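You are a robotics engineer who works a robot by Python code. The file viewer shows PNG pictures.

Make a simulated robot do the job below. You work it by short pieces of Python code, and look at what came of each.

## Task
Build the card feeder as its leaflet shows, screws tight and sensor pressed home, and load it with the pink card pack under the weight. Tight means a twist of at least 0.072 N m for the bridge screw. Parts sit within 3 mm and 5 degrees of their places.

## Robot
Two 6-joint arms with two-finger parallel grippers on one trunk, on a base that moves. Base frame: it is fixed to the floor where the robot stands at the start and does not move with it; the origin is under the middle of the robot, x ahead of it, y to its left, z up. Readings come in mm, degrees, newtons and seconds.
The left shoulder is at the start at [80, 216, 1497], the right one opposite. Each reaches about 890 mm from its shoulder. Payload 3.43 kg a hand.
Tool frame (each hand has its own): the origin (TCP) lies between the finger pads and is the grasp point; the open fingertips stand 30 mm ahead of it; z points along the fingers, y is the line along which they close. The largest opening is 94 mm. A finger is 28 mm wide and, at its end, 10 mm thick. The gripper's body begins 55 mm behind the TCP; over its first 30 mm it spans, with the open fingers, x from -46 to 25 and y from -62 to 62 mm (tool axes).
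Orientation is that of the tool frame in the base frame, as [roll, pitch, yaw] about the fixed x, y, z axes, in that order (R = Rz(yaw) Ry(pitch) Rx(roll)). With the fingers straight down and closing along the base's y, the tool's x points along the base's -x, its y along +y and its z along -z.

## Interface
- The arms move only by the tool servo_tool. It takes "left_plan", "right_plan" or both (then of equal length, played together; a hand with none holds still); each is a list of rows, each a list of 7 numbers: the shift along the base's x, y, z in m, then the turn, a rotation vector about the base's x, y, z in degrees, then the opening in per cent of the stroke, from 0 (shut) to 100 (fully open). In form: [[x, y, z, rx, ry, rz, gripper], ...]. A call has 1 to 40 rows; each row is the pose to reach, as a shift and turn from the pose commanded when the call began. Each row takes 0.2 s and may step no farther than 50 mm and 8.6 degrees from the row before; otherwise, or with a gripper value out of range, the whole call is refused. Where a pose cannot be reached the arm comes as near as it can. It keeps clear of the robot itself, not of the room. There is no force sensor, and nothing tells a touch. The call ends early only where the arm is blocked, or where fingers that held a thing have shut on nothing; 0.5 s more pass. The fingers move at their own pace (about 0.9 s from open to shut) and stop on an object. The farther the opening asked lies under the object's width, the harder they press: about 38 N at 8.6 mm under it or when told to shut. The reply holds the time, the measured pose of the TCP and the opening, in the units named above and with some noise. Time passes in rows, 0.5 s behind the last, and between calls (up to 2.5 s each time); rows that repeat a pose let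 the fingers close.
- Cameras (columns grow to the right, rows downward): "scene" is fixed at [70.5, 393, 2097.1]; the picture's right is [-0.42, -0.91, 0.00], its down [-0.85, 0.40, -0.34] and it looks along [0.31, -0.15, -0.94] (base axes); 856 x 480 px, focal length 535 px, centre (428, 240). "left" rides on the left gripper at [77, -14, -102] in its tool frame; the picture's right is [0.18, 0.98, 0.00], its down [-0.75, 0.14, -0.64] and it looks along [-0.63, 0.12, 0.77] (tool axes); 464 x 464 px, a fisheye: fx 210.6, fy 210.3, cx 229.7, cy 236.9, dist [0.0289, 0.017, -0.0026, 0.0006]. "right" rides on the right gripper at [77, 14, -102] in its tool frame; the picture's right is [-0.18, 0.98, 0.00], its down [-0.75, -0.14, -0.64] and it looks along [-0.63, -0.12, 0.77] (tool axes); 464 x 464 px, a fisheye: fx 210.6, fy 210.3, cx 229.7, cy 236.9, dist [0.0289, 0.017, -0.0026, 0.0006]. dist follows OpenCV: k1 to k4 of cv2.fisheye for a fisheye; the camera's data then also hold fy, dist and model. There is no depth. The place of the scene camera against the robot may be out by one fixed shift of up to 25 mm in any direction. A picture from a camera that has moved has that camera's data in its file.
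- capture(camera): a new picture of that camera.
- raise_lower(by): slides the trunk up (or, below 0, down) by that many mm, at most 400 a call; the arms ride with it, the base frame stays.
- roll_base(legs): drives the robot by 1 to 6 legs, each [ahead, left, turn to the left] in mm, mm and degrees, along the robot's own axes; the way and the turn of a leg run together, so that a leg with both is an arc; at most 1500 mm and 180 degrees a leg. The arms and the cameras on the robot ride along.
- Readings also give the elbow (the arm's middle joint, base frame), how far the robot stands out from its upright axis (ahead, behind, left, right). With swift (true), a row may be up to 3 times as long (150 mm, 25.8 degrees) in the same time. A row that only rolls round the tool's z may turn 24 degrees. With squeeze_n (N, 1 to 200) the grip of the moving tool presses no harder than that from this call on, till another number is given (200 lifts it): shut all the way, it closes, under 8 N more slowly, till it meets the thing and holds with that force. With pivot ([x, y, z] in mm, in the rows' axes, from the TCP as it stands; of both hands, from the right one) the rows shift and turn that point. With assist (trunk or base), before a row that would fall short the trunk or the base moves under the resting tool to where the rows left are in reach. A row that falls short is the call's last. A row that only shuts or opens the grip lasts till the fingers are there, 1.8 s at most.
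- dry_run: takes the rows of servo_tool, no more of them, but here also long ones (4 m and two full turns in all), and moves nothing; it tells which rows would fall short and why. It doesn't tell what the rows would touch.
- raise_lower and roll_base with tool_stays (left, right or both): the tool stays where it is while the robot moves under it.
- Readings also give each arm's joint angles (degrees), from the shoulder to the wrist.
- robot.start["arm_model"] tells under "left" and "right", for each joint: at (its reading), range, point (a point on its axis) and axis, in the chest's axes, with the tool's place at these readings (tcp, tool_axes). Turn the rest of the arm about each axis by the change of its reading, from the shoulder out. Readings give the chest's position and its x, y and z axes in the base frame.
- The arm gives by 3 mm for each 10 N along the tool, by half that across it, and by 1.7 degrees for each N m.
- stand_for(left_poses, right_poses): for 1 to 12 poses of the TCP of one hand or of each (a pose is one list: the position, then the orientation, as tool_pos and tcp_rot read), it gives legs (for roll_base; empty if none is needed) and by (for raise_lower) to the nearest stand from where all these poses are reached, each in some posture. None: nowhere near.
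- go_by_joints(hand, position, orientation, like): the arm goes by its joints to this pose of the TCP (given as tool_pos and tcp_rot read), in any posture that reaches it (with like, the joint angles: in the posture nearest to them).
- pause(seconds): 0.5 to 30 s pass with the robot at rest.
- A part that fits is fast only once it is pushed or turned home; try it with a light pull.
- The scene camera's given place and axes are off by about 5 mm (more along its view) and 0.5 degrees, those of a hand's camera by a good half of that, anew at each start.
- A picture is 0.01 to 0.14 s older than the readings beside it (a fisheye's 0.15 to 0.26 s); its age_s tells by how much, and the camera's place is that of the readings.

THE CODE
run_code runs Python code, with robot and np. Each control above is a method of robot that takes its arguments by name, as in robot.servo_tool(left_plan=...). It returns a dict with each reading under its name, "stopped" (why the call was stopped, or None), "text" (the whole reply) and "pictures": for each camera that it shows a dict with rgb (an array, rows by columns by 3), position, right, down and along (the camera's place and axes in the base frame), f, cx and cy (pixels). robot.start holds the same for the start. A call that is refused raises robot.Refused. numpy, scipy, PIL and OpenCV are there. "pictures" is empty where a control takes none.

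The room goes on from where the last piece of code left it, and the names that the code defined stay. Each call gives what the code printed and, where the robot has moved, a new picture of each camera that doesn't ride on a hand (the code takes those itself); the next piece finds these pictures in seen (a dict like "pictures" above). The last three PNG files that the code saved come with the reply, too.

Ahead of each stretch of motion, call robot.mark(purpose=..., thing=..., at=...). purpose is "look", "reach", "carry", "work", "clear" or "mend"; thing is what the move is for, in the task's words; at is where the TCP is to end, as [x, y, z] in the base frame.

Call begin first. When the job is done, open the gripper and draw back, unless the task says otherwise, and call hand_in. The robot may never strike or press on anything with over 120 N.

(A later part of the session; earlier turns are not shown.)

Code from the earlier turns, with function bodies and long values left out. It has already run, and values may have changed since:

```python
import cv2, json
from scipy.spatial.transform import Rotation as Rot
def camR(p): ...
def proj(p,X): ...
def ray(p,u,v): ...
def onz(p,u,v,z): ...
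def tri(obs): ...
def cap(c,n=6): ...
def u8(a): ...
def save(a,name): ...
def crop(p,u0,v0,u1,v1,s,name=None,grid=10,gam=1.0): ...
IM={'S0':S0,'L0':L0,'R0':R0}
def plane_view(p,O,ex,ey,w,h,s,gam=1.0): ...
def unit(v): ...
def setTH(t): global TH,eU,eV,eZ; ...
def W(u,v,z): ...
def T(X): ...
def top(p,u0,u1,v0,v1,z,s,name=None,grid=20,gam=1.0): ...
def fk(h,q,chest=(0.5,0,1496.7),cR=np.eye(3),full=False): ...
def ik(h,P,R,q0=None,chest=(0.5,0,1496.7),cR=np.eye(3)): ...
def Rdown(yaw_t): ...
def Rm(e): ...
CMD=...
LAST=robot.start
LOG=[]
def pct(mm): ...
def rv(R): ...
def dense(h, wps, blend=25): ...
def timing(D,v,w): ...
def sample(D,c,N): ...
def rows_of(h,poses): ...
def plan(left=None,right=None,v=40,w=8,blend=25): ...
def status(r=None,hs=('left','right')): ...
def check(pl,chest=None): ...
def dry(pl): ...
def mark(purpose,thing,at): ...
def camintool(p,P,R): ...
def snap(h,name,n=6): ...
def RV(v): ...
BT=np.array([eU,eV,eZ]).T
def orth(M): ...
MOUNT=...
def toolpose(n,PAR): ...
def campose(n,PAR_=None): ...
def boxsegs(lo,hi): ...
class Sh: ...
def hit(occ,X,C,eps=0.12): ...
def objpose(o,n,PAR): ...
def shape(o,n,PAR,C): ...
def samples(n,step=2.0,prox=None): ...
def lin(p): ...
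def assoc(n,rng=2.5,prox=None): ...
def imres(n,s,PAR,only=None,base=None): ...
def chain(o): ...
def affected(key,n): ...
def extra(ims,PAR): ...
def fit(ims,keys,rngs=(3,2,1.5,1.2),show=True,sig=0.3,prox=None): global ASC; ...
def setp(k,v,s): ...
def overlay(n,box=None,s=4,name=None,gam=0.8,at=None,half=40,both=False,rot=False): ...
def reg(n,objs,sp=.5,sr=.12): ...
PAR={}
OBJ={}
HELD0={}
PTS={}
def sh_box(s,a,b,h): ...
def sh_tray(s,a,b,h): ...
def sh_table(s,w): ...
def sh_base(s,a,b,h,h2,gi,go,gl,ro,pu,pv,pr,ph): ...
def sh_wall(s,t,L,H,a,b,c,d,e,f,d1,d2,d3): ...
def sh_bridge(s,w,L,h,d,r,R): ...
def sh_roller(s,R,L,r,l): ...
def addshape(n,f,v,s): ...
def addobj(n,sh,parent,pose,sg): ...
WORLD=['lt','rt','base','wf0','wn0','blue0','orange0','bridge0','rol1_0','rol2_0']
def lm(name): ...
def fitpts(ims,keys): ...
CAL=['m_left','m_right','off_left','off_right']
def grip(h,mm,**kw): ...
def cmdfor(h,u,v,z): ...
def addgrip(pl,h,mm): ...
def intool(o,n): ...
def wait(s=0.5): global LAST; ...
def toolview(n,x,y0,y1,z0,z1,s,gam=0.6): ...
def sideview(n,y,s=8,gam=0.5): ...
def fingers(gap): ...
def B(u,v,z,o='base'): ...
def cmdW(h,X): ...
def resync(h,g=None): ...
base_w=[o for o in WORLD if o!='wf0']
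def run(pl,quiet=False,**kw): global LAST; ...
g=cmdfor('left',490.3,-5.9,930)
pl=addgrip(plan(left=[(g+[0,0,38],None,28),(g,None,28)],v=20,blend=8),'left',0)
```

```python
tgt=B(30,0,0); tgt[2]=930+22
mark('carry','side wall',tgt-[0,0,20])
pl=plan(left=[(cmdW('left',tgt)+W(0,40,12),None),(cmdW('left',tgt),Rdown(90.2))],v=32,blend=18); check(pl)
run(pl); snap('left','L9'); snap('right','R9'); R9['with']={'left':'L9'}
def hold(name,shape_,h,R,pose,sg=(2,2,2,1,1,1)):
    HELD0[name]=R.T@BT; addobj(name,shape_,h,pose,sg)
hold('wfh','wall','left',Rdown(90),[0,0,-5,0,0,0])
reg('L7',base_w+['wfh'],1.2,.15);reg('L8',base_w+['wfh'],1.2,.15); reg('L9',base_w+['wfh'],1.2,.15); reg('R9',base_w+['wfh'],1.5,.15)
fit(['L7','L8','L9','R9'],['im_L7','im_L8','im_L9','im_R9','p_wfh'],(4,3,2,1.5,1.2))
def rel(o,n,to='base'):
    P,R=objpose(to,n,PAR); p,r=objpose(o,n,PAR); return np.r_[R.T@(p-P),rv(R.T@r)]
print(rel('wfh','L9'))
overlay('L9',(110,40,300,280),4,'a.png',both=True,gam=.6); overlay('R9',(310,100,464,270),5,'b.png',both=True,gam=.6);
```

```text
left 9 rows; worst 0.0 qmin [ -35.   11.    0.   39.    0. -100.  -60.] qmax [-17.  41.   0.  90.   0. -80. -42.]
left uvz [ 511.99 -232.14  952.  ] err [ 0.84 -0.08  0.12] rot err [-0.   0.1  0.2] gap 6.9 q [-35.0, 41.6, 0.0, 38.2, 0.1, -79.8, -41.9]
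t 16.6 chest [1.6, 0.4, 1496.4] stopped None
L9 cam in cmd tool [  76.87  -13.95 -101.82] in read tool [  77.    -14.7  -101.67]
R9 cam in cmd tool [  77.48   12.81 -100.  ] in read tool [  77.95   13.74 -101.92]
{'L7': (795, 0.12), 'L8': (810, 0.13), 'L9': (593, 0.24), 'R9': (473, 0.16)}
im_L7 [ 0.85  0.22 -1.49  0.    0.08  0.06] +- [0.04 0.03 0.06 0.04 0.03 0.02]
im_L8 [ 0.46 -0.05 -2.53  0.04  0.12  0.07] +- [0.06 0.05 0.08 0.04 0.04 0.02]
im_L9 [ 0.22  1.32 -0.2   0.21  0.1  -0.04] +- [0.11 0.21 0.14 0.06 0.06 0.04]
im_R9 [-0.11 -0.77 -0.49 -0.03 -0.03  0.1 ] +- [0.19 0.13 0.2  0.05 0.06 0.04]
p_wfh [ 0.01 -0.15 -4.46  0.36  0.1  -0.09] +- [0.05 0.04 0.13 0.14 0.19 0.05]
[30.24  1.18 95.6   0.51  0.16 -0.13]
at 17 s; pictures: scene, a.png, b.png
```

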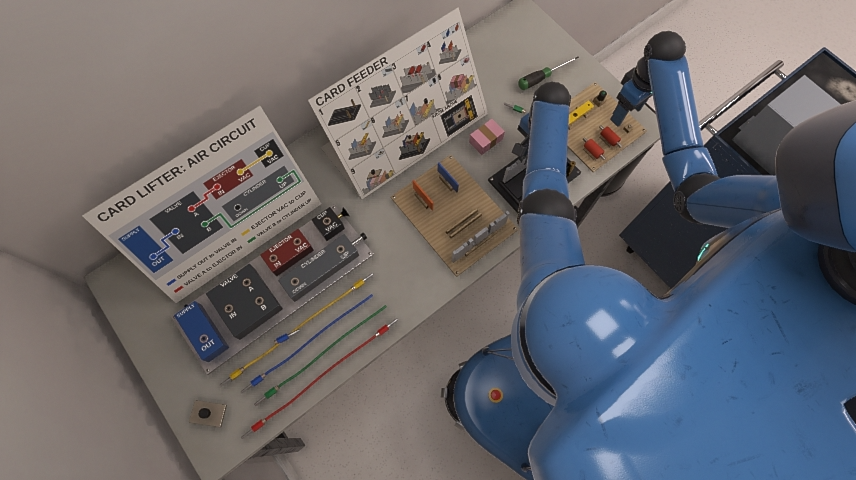

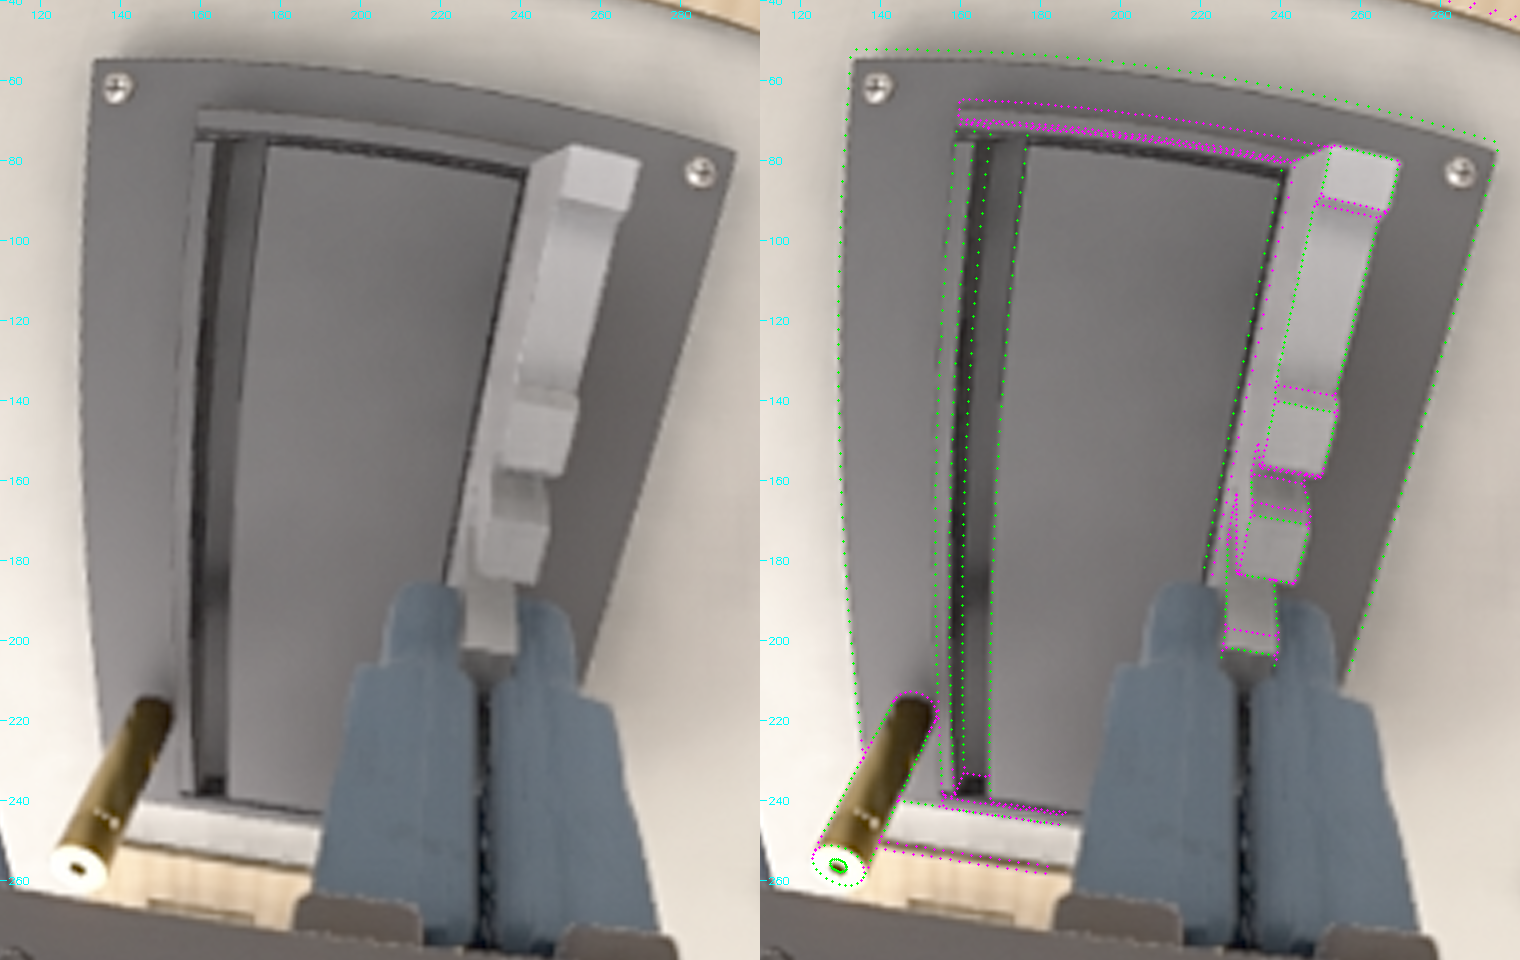

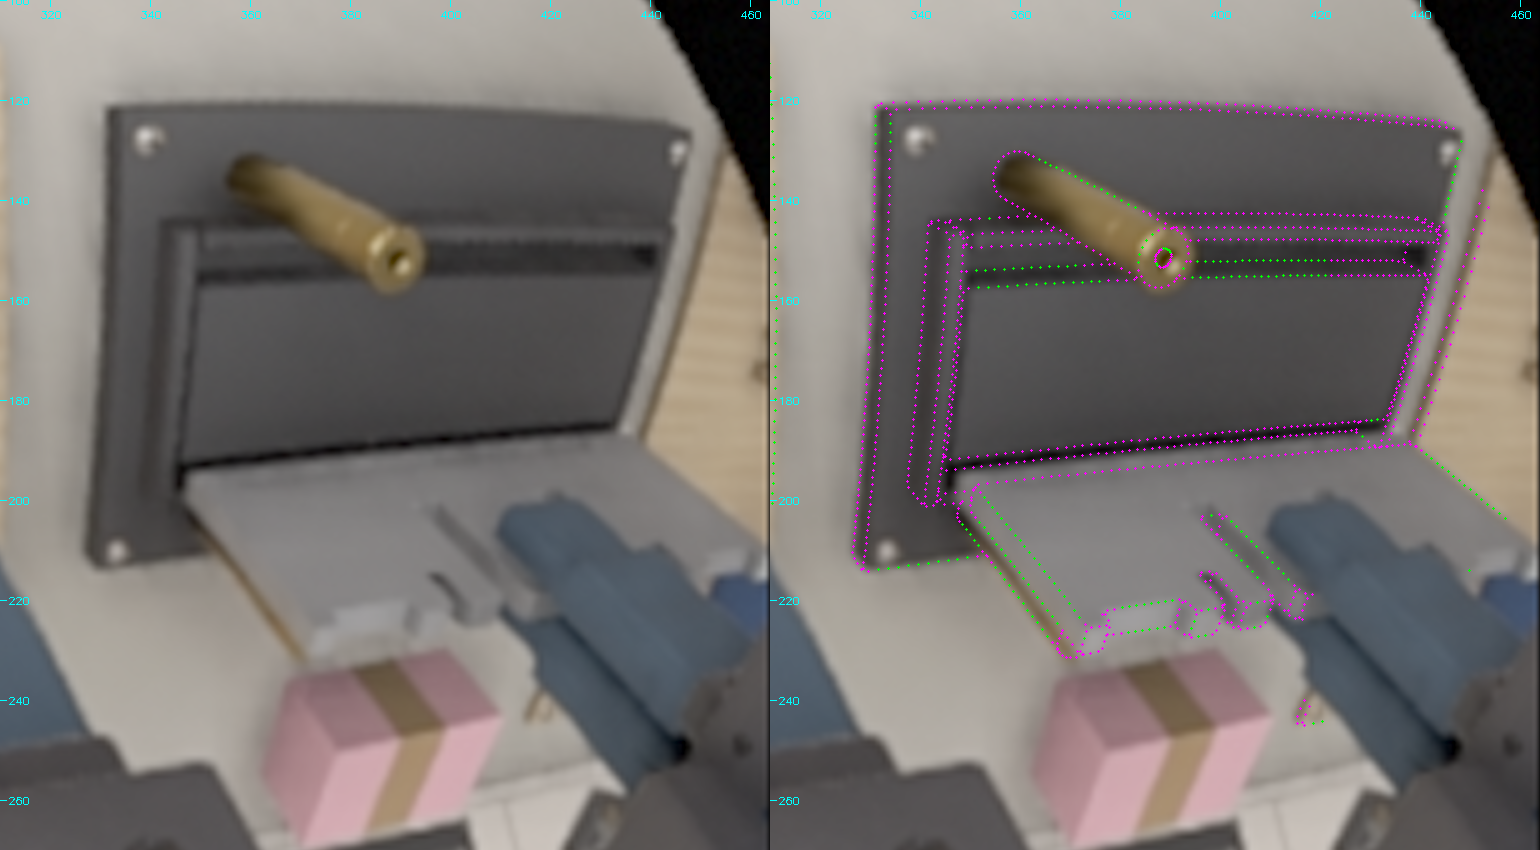

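```python
setp('s_wall',np.r_[PAR['s_wall'][:2],68,PAR['s_wall'][3:]],[.3,1,0,1,1,1,1,1,1,3,2,1])
def sh_base(s,a,b,h,h2,gi,go,gl,ro,pu,pv,pr,ph,el):
    s.box([-a/2,-b/2,0],[a/2,b/2,h]); s.box([-gi,-gl,h],[gi,gl,h2])
    for g in(1,-1):
        s.box([min(g*go,g*ro),-gl,h],[max(g*go,g*ro),gl,h2]); s.box([-ro,min(g*(gl+2),g*el),h],[ro,max(g*(gl+2),g*el),h2])
        s.cyl([g*pu,pv,0],pr,h,ph,use=(False,True,True)); s.circ([g*pu,pv,ph],2.1)
addshape('base',sh_base,[136,200,8,20.5,25,35.5,85,39.5,50,-66,6.8,72,91],[2,2,1,2,1,1,2,1,1,2,1,3,2])
PAR['p_base'][1]=-233
for n in PTS: PTS[n]=[x for x in PTS[n] if x[0]=='bridge0' or (x[0]=='base' and x[1](*PAR['s_base'])[2]>50)]
ims=['L0','L1','L2','R0','R1','L3','L5','L7','L8','L9','R9']
KEYS=CAL+['im_'+n for n in ims]+['p_tab','p_wf1','p_wf5','p_wfh']+['p_'+o for o in WORLD]+sorted({'s_'+OBJ[o][0] for o in WORLD})
fit(ims,KEYS,(3,2,1.5,1.2))
print(rel('wfh','L9'))
def btop(n,u0,u1,v0,v1,z,s,name=None,grid=10,gam=.7,o='base'):
    P,R=objpose(o,n,PAR); a=plane_view(campose(n),P+R@np.array([u1,v1,z]),-R[:,1],-R[:,0],v1-v0,u1-u0,s,gam)
    for v in np.arange(np.ceil(v0/grid)*grid,v1,grid):
        x=int(round((v1-v)*s)); cv2.putText(a,'%g'%v,(x-8,12),0,0.35,(0,255,255),1)
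        for u in np.arange(np.ceil(u0/grid)*grid,u1,grid): cv2.circle(a,(x,int(round((u1-u)*s))),1,(0,255,255),-1)
    for u in np.arange(np.ceil(u0/grid)*grid,u1,grid): cv2.putText(a,'%g'%u,(2,int(round((u1-u)*s))+4),0,0.35,(0,255,255),1)
    if name: save(a,name)
    return a
z=PAR['s_base'][3]
save(np.vstack([btop('L9',-50,0,-105,105,z,7.5),btop('L1',-50,0,-105,105,z,7.5),btop('R9',-50,0,-105,105,z,7.5)]),'b.png')
overlay('L9',(110,40,300,280),4,'a.png',both=True,gam=.6);
```

```text
{'L0': (945, 0.15), 'L1': (1250, 0.12), 'L2': (733, 0.12), 'R0': (399, 0.15), 'R1': (611, 0.14), 'L3': (815, 0.11), 'L5': (829, 0.11), 'L7': (805, 0.11), 'L8': (822, 0.12), 'L9': (714, 0.15), 'R9': (566, 0.16)}
m_left [ 0.25  0.46  1.73  0.3  -0.01  0.14 -0.06 -0.09 -0.49] +- [0.46 0.43 1.19 0.1  0.11 0.08 0.11 0.4  0.42]
m_right [ 2.41 -1.95 -1.73 -0.28 -0.01 -0.1  -0.24  0.41 -0.08] +- [0.97 0.94 1.26 0.15 0.17 0.11 0.23 0.6  0.56]
off_left [ 0.34  0.12  0.17 -0.   -0.07 -0.12] +- [0.28 0.28 0.28 0.05 0.05 0.05]
off_right [ 0.09 -0.53 -0.55  0.01 -0.02 -0.03] +- [0.43 0.43 0.43 0.08 0.08 0.08]
im_L0 [-0.05 -0.07 -0.34  0.07  0.02 -0.13] +- [0.34 0.33 0.32 0.06 0.07 0.05]
im_L1 [ 0.15 -0.46  1.13  0.08 -0.02 -0.09] +- [0.3  0.29 0.25 0.06 0.06 0.05]
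im_L2 [-0.61  0.32  0.46 -0.11 -0.13  0.11] +- [0.25 0.25 0.24 0.06 0.06 0.05]
im_R0 [-0.1   0.15  0.15  0.02 -0.01 -0.07] +- [0.38 0.37 0.39 0.08 0.08 0.08]
im_R1 [ 0.12 -0.19 -0.17 -0.03  0.01  0.03] +- [0.37 0.36 0.38 0.07 0.08 0.07]
im_L3 [ 0.18  0.16 -0.5  -0.05  0.04  0.07] +- [0.24 0.24 0.24 0.06 0.05 0.05]
im_L5 [ 0.16 -0.21 -0.15 -0.06  0.03  0.05] +- [0.24 0.24 0.24 0.06 0.06 0.05]
im_L7 [ 0.69  0.21 -1.34 -0.01  0.07  0.04] +- [0.24 0.24 0.24 0.06 0.06 0.05]
im_L8 [ 0.32 -0.09 -2.24  0.02  0.11  0.05] +- [0.24 0.24 0.24 0.06 0.06 0.05]
im_L9 [ 0.32  1.51  0.27  0.16  0.14 -0.01] +- [0.41 0.38 0.29 0.07 0.07 0.06]
im_R9 [-0.02 -0.51 -0.65  0.   -0.03  0.1 ] +- [0.41 0.38 0.42 0.08 0.08 0.07]
p_tab [  0.   0. 850.   0.   0.   0.] +- [0.   0.   1.21 0.   0.   0.  ]
p_wf1 [489.7   -1.6   73.72   0.26  -0.85   0.4 ] +- [0.41 0.41 0.3  0.27 0.4  0.13]
p_wf5 [489.5   -1.63  73.68   0.24  -0.25   0.23] +- [0.41 0.41 0.38 0.4  0.49 0.13]
p_wfh [-0.6  -0.15 -4.89  0.12  0.22 -0.14] +- [0.38 0.39 1.18 0.21 0.19 0.11]
p_lt [529.68  -1.37   0.     0.     0.     0.24] +- [0.4  0.38 0.   0.   0.   0.1 ]
p_rt [ 496.18 -464.09    0.      0.      0.      0.24] +- [0.84 0.78 0.   0.   0.   0.16]
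p_base [ 480.44 -232.93    0.      0.      0.      0.19] +- [0.52 0.5  0.   0.   0.   0.1 ]
p_wf0 [489.58  -1.67  73.65   0.11  -0.07   0.15] +- [0.39 0.4  0.29 0.13 0.15 0.1 ]
p_wn0 [429.37  -1.95  73.68   0.07   0.1    0.15] +- [0.44 0.45 0.25 0.07 0.1  0.1 ]
p_blue0 [605.17 -41.34  58.28   0.26  -0.     0.26] +- [0.37 0.36 0.26 0.2  0.13 0.16]
p_orange0 [604.72  39.09  58.63   0.45  -0.01   0.21] +- [0.4  0.37 0.31 0.1  0.14 0.12]
p_bridge0 [ 546.49 -433.58   22.87   -0.06    0.03    0.23] +- [0.78 0.71 0.29 0.16 0.19 0.18]
p_rol1_0 [ 440.81 -403.73   18.76    0.      0.02    0.18] +- [0.76 0.7  0.27 0.   0.19 0.22]
p_rol2_0 [ 441.24 -464.02   18.81    0.      0.01    0.34] +- [0.85 0.77 0.33 0.   0.19 0.22]
s_base [136.44 204.59  10.02  22.04  24.85  35.55  85.13  39.13  50.13 -66.33   6.68  73.27  90.44] +- [0.22 0.34 0.17 0.23 0.07 0.12 0.27 0.11 0.1  0.15 0.05 0.24 0.18]
s_blue [79.67  3.95 39.15] +- [0.24 0.08 0.22]
s_bridge [ 22.26 121.06   8.74  50.41   2.39   5.79] +- [0.16 0.45 0.3  0.31 0.22 0.18]
s_lt [271.14 200.01   4.98] +- [0.5  0.34 0.28]
s_orange [80.02  3.8  44.73] +- [0.28 0.05 0.34]
s_roller [13.99 48.12  1.84 76.16] +- [0.06 0.19 0.08 0.57]
s_rt [200.36 200.63   4.19] +- [0.46 0.49 0.25]
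s_wall [ 7.82 85.19 68.   17.17 29.02 37.74 44.88 53.45 79.   40.81 14.15  4.99] +- [0.02 0.13 0.   0.05 0.06 0.07 0.1  0.09 0.13 0.99 0.19 0.07]
[30.76  2.25 97.43  0.21  0.36 -0.02]
at 17 s; pictures: b.png, a.png
```

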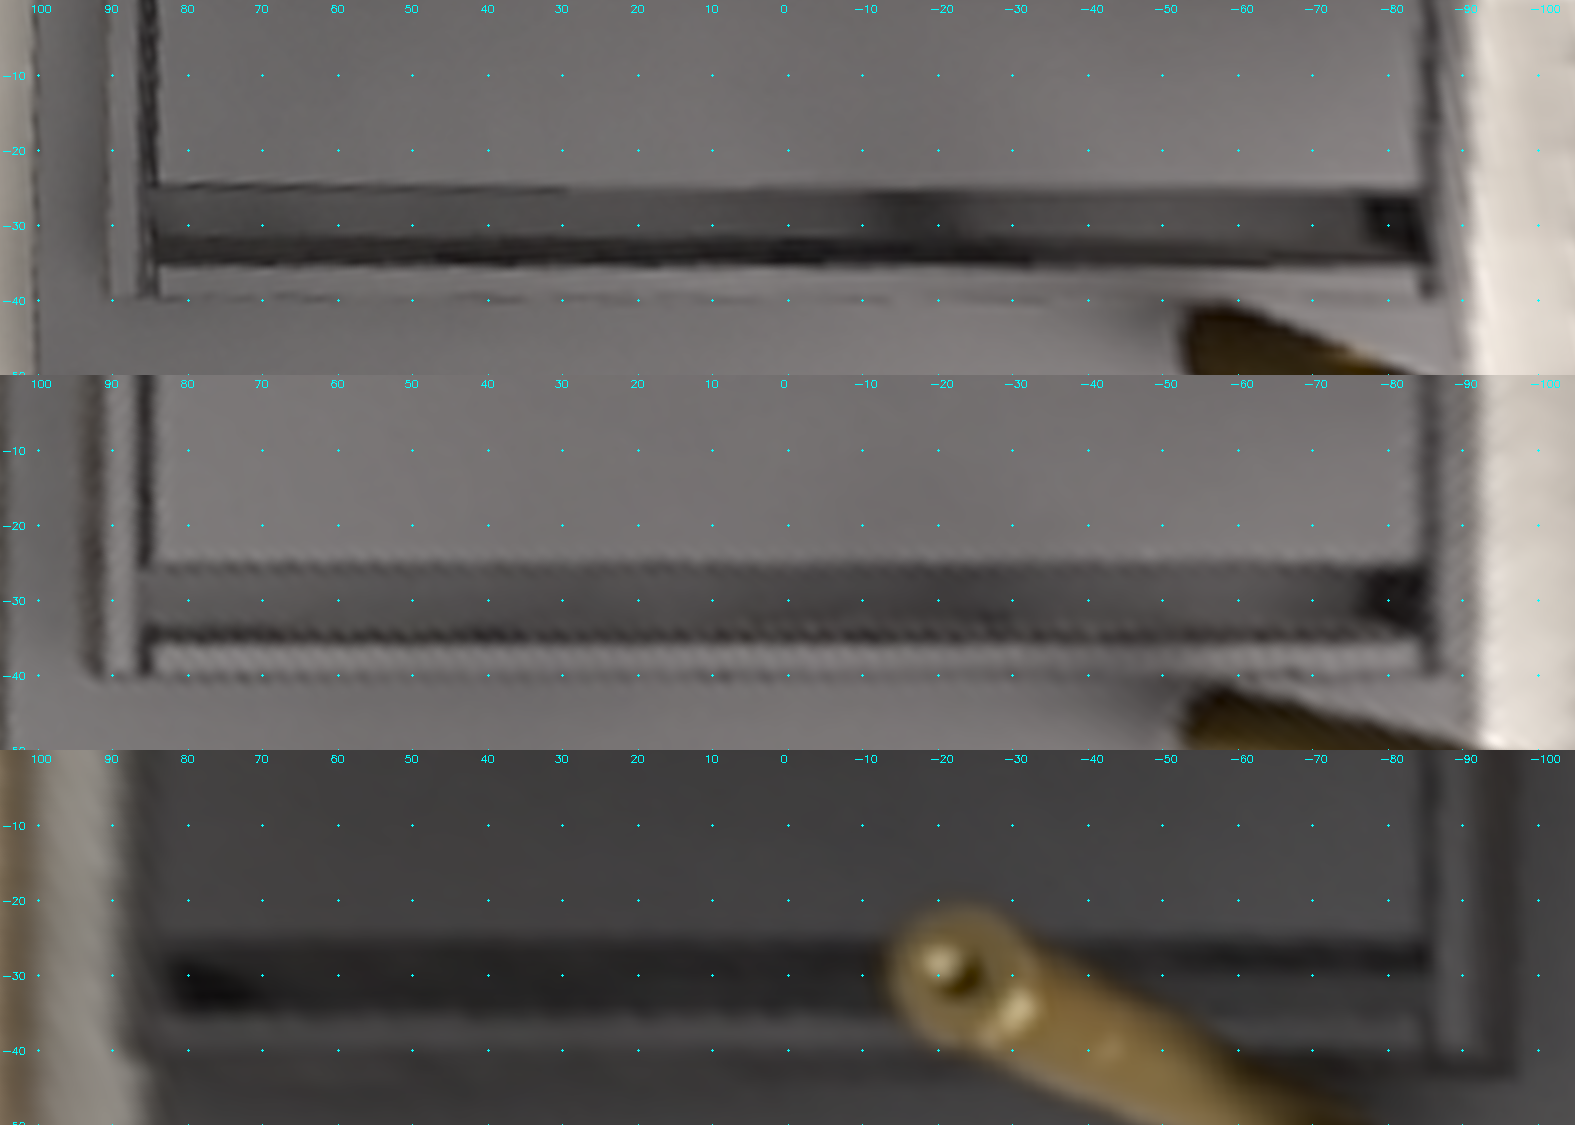

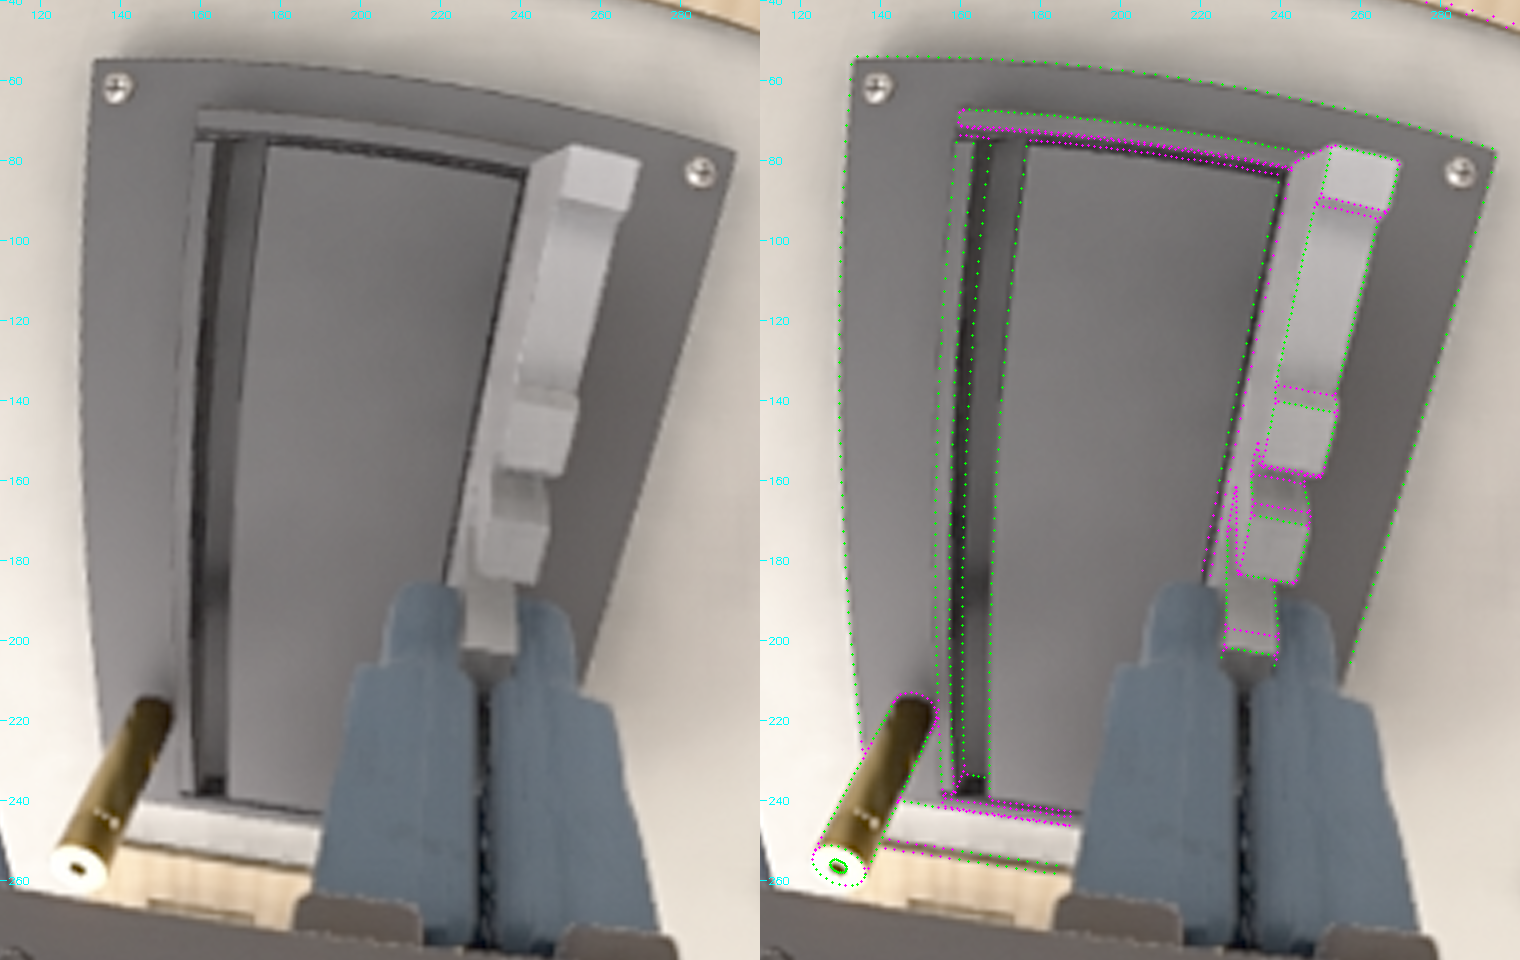

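```python
def sample(D,c,N):
    wts=np.ones(N)
    if N>=6: wts[:2]=[.35,.75]; wts[-3:]=[.7,.25,.015]
    elif N>=4: wts[0]=.55; wts[-2:]=[.45,.02]
    elif N==3: wts[:]=[1,.7,.04]
    elif N==2: wts[:]=[1,.05]
    t=np.cumsum(wts)/wts.sum()*c[-1]; out=[]
    for x in t:
        k=min(np.searchsorted(c,x),len(c)-1); k=max(k,1); f=np.clip((x-c[k-1])/(c[k]-c[k-1]),0,1); a,b=D[k-1],D[k]
        out.append((a[0]+(b[0]-a[0])*f,Rot.from_rotvec(np.radians(rv(b[1]@a[1].T))*f).as_matrix()@a[1],a[2]+(b[2]-a[2])*f))
    return out
def plan(left=None,right=None,v=36,w=8,blend=25):
    Ds={h:dense(h,x,blend) for h,x in [('left',left),('right',right)] if x}
    cs={h:timing(D,v,w) for h,D in Ds.items()}
    m=max(c[-1] for c in cs.values())
    N=2 if m<=1.05 else 3 if m<=1.74 else 4 if m<=2.02 else 5 if m<=3.02 else max(6,int(np.ceil(m+2.935)))
    return {h:sample(Ds[h],cs[h],N) for h in Ds}
def nudge(h,du=0,dv=0,dz=0,rot=None,v=6,**kw):
    R=CMD[h][1] if rot is None else RV(BT@np.array(rot,float))@CMD[h][1]
    return run(plan(**{h:[(CMD[h][0]+W(du,dv,dz),R)]},v=v),**kw)
NS=[10]
def look(objs,keys=(),hands=('left','right'),rngs=(4,3,2,1.5,1.2),sp=1.2,show=True):
    k=NS[0]; NS[0]+=1; nm={h:h[0].upper()+str(k) for h in hands}
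    for h in hands:
        p=cap(h,6); IM[nm[h]]=p; p.update(cmd=list(CMD[h]),tcp=np.array(LAST[h+'_tool_pos']),R=Rm(LAST[h+'_tcp_rot']),gap=LAST[h+'_finger_gap'])
        p['with']={g:nm[g] for g in hands if g!=h}
        reg(nm[h],[o for o in objs if OBJ[chain(o)[-1]][1] in(None,)+tuple(hands)],sp,.15)
    fit(list(nm.values()),['im_'+n for n in nm.values()]+list(keys),rngs,show=show)
    return list(nm.values())
nudge('left',-.3,-1.2,-4)
l,r=look(base_w+['wfh']); print(rel('wfh',l))
```

```text
left uvz [ 511.29 -233.42  947.7 ] err [ 0.45 -0.15 -0.18] rot err [-0.   0.1  0.2] gap 6.9 q [-35.1, 42.1, 0.0, 36.5, 0.1, -78.7, -41.8]
t 17.1 chest [1.7, 0.3, 1496.4] stopped None
{'L10': (685, 0.15), 'R10': (531, 0.16)}
im_L10 [ 0.4  -1.04  0.44 -0.04  0.07  0.07] +- [0.1  0.1  0.11 0.05 0.06 0.03]
im_R10 [ 0.07 -0.07 -0.53  0.03  0.01  0.02] +- [0.18 0.13 0.19 0.05 0.06 0.03]
[30.54 -1.52 93.6   0.01  0.3   0.05]
at 17 s; pictures: scene
```

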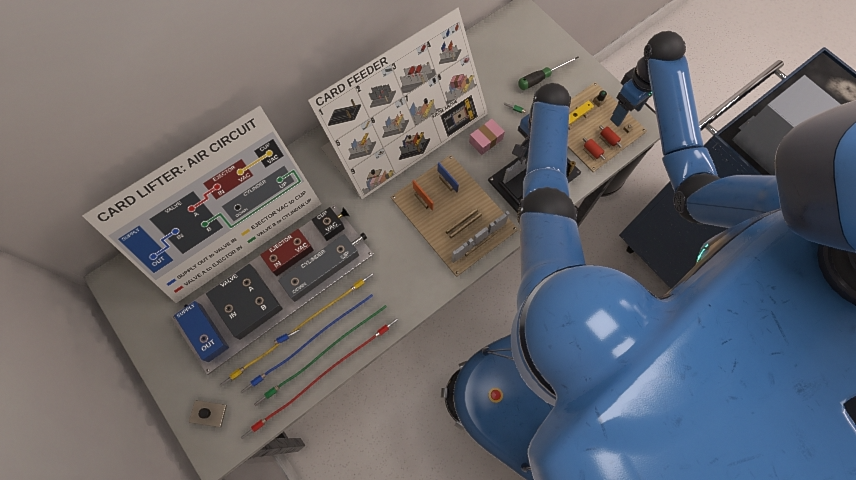

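```python
wait(0.5)
l,r=look(base_w+['wfh']); print(rel('wfh',l), IM[l]['age_s'])
```

```text
left uvz [ 511.16 -233.08  947.9 ] err [0.32 0.18 0.02] rot err [-0.   0.1  0.2] gap 6.9 q [-35.1, 42.1, 0.0, 36.6, 0.1, -78.7, -41.9]
right uvz [ 440.42 -462.85 1003.2 ] err [ 0.42 -0.85 -1.8 ] rot err [-0.1 -0.   0.1] gap 59.1 q [17.2, 19.3, 0.0, 85.0, 0.0, -104.3, -30.1]
t 17.6 chest [1.5, 0.7, 1496.4] stopped None
{'L11': (699, 0.16), 'R11': (537, 0.14)}
im_L11 [-0.01 -1.58 -0.61 -0.04  0.07  0.05] +- [0.09 0.1  0.1  0.05 0.06 0.03]
im_R11 [ 0.08 -0.14 -0.41  0.03  0.01  0.04] +- [0.18 0.13 0.19 0.05 0.06 0.03]
[30.12 -2.05 92.55  0.    0.29  0.04] 0.212
at 18 s; pictures: scene
```

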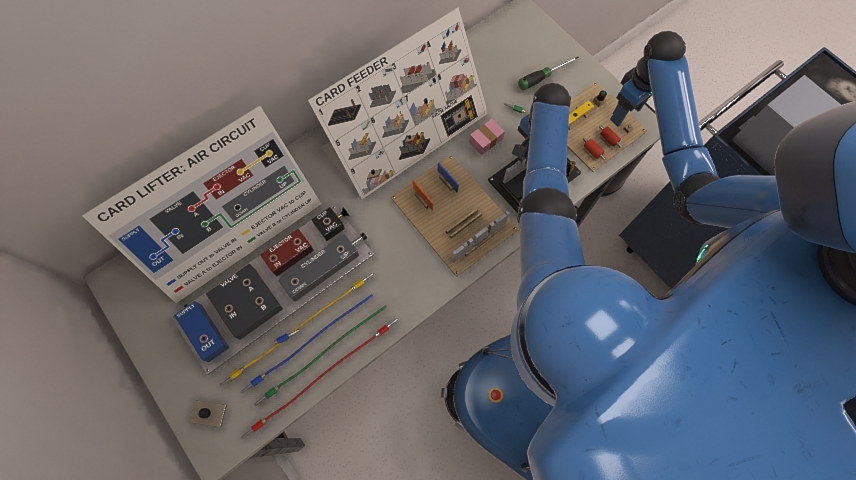

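```python
p0,Rr,g_=CMD['left']
run({'left':[(p0+W(.2,2.05,.3),Rr,0),(p0+W(.2,2.05,-1),Rr,0),(p0+W(.2,2.05,-5),Rr,0),(p0+W(.2,2.05,-10),Rr,0),(p0+W(.2,2.05,-13.5),Rr,0),(p0+W(.2,2.05,-14.8),Rr,0)]})
def settle():
    global LAST
    LAST=robot.pause(seconds=0.5)
settle()
l,r=look(base_w+['wfh'],sp=3); print(rel('wfh',l)); status()
overlay(l,(110,40,300,280),4,'a.png',both=True,gam=.6); overlay(r,(310,100,464,270),5,'b.png',both=True,gam=.6);
```

```text
left uvz [ 511.54 -231.42  934.7 ] err [ 0.49 -0.21  1.62] rot err [-0.1 -0.   0.2] gap 6.9 q [-34.9, 44.0, 0.0, 30.3, 0.1, -74.3, -42.1]
t 19.1 chest [-0.6, -0.6, 1496.4] stopped None
{'L12': (627, 0.14), 'R12': (581, 0.14)}
im_L12 [ 0.74 -1.99  0.76 -0.06  0.06  0.07] +- [0.09 0.09 0.11 0.05 0.06 0.03]
im_R12 [-0.22 -0.04 -0.38  0.02  0.    0.03] +- [0.18 0.13 0.19 0.05 0.06 0.03]
[31.08 -0.42 79.12 -0.02  0.28  0.05]
left uvz [ 511.61 -231.54  934.7 ] err [ 0.57 -0.33  1.62] rot err [-0.1  0.1  0.2] gap 6.9 q [-34.9, 44.0, 0.0, 30.3, 0.1, -74.4, -42.1]
right uvz [ 440.05 -462.66 1003.3 ] err [ 0.05 -0.66 -1.7 ] rot err [-0.1 -0.   0.1] gap 59.1 q [17.2, 19.3, 0.0, 85.0, 0.0, -104.3, -30.1]
t 19.6 chest [-0.4, -0.6, 1496.4] stopped None
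at 20 s; pictures: scene, a.png, b.png
```

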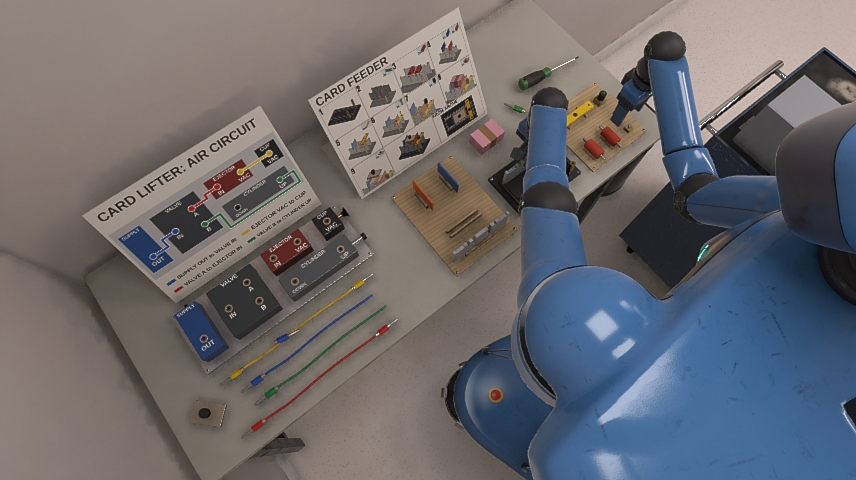

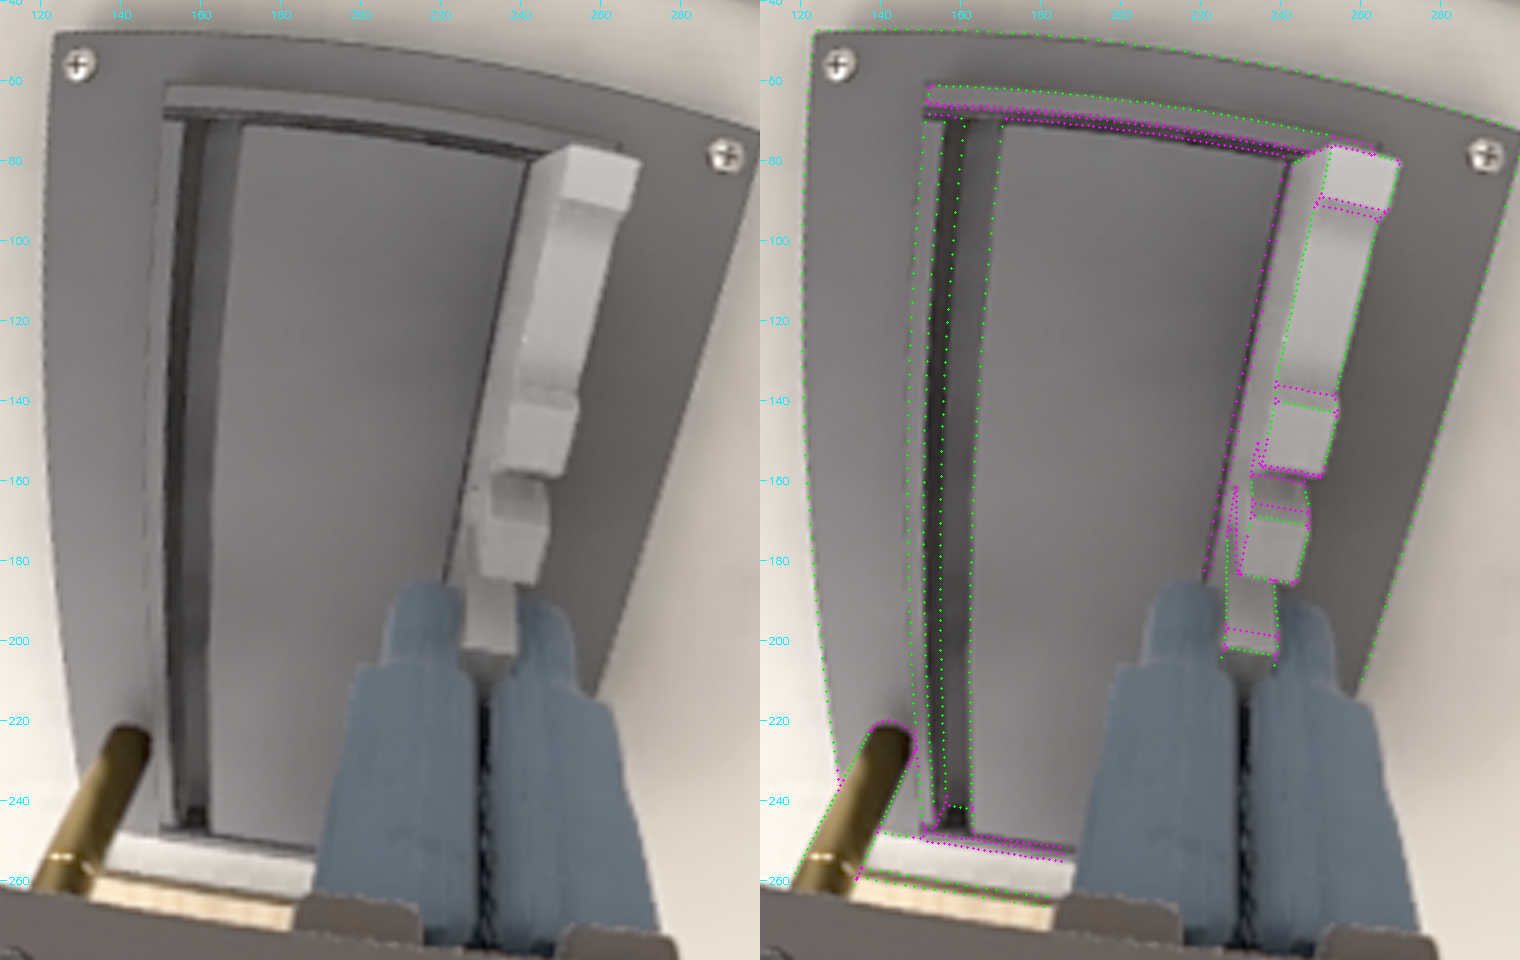

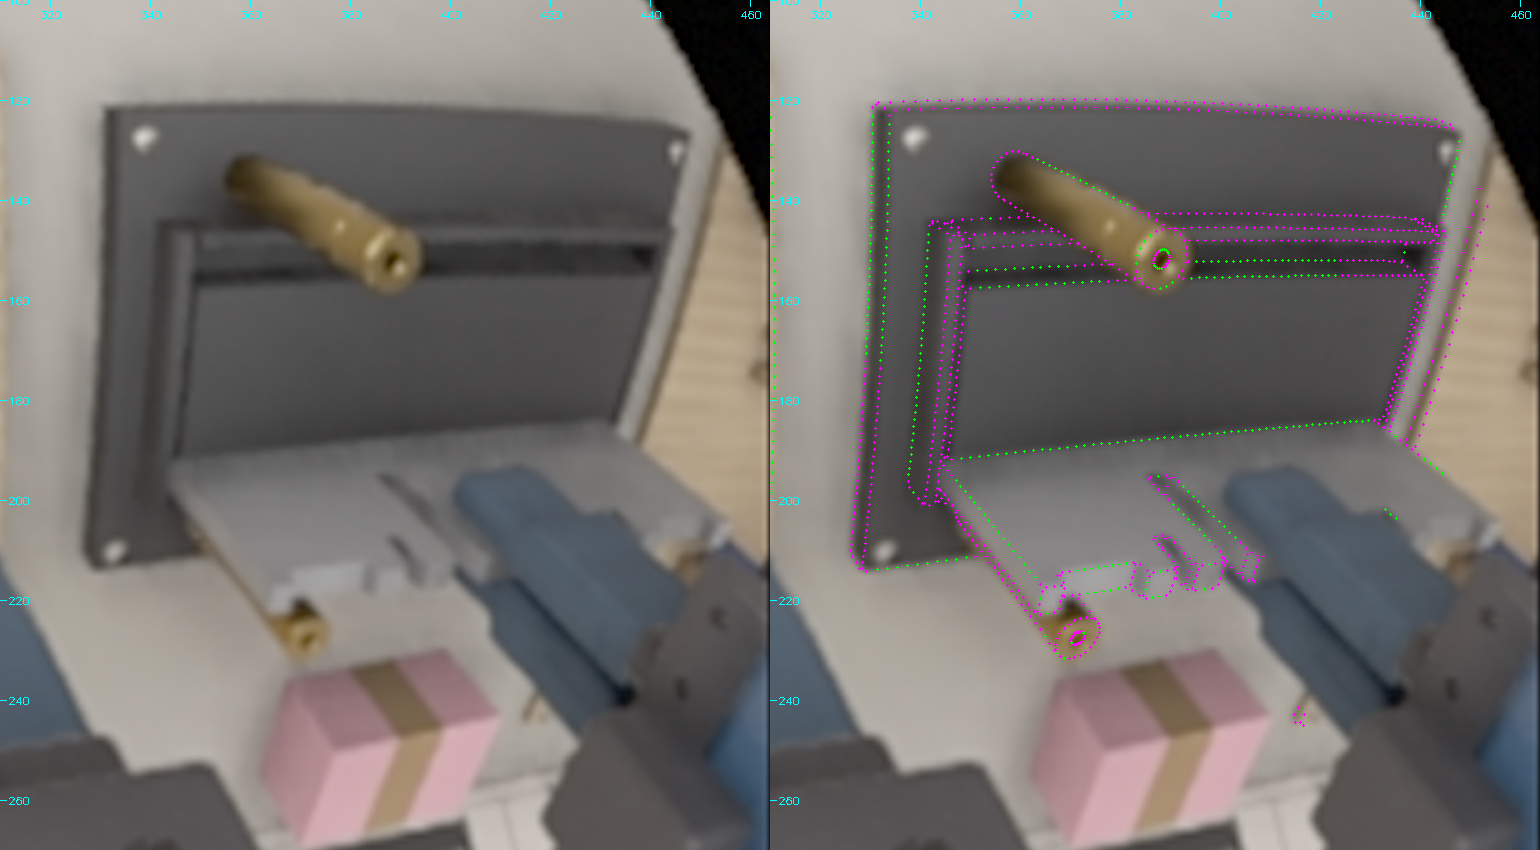

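```python
addobj('wf','wall','base',[30.5,-.4,79,0,0,0],[1,1,1,.1,2,.5])
def release(h,mm,wps,other=None,**kw):
    p,R,g=CMD[h]; CMD[h][2]=pct(mm)
    args={h:wps}
    if other: args.update(other)
    pl=plan(**args,**kw)
    for k in pl: pl[k].insert(0,tuple(CMD[k]))
    return pl
mark('clear','side wall',CMD['left'][0]+[0,0,45])
grip('left',26,quiet=True)
g=W(428.4,-2.25,931.2)
mark('reach','second side wall',g)
pl=plan(left=[(CMD['left'][0]+[0,0,52],None),(g+[0,0,52],Rdown(90.15)),(g,None)],v=36,blend=15); check(pl)
run(addgrip(pl,'left',0)); settle(); status()
ST=['lt','rt','base','blue0','orange0','bridge0','rol1_0','rol2_0','wf']
hold('wnh','wall','left',Rdown(90),[0,0,-6,0,0,0])
l,r=look(ST+['wnh'],['p_wnh','p_wf'])
overlay(l,(110,40,300,280),4,'a.png',both=True,gam=.6); overlay(r,(310,100,464,270),5,'b.png',both=True,gam=.6);
```

```text
left 13 rows; worst 0.0 qmin [ -35.    1.    0.   36.    0. -106.  -57.] qmax [-20.  42.   0. 102.   0. -78. -42.]
left uvz [428.78  -3.24 932.1 ] err [ 0.38 -0.99  0.9 ] rot err [ 0.   -0.1   0.15] gap 7.1 q [-20.2, 0.7, 0.0, 96.4, 0.0, -97.0, -56.8]
t 24.2 chest [0.6, -0.6, 1496.0] stopped None
left uvz [428.8   -3.15 932.  ] err [ 0.4 -0.9  0.8] rot err [ 0.   -0.1   0.15] gap 7.0 q [-20.2, 0.7, 0.0, 96.4, 0.0, -96.9, -56.8]
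right uvz [ 439.93 -461.82 1005.2 ] err [-0.07  0.18  0.2 ] rot err [-0.1 -0.   0.1] gap 59.1 q [17.2, 19.3, 0.0, 85.0, 0.0, -104.3, -30.1]
t 24.7 chest [0.4, -0.8, 1496.0] stopped None
{'L13': (534, 0.15), 'R13': (657, 0.14)}
im_L13 [ 0.45 -1.22 -0.26  0.   -0.05  0.05] +- [0.14 0.12 0.18 0.05 0.06 0.04]
im_R13 [ 0.01 -0.14 -0.2  -0.05  0.02  0.02] +- [0.17 0.11 0.18 0.04 0.05 0.03]
p_wnh [-0.57  1.81 -6.99 -0.28  0.44 -0.04] +- [0.09 0.06 0.29 0.36 0.25 0.09]
p_wf [30.85 -0.4  78.92 -0.01 -0.4   0.07] +- [0.46 0.56 0.58 0.1  0.59 0.14]
at 25 s; pictures: scene, a.png, b.png
```

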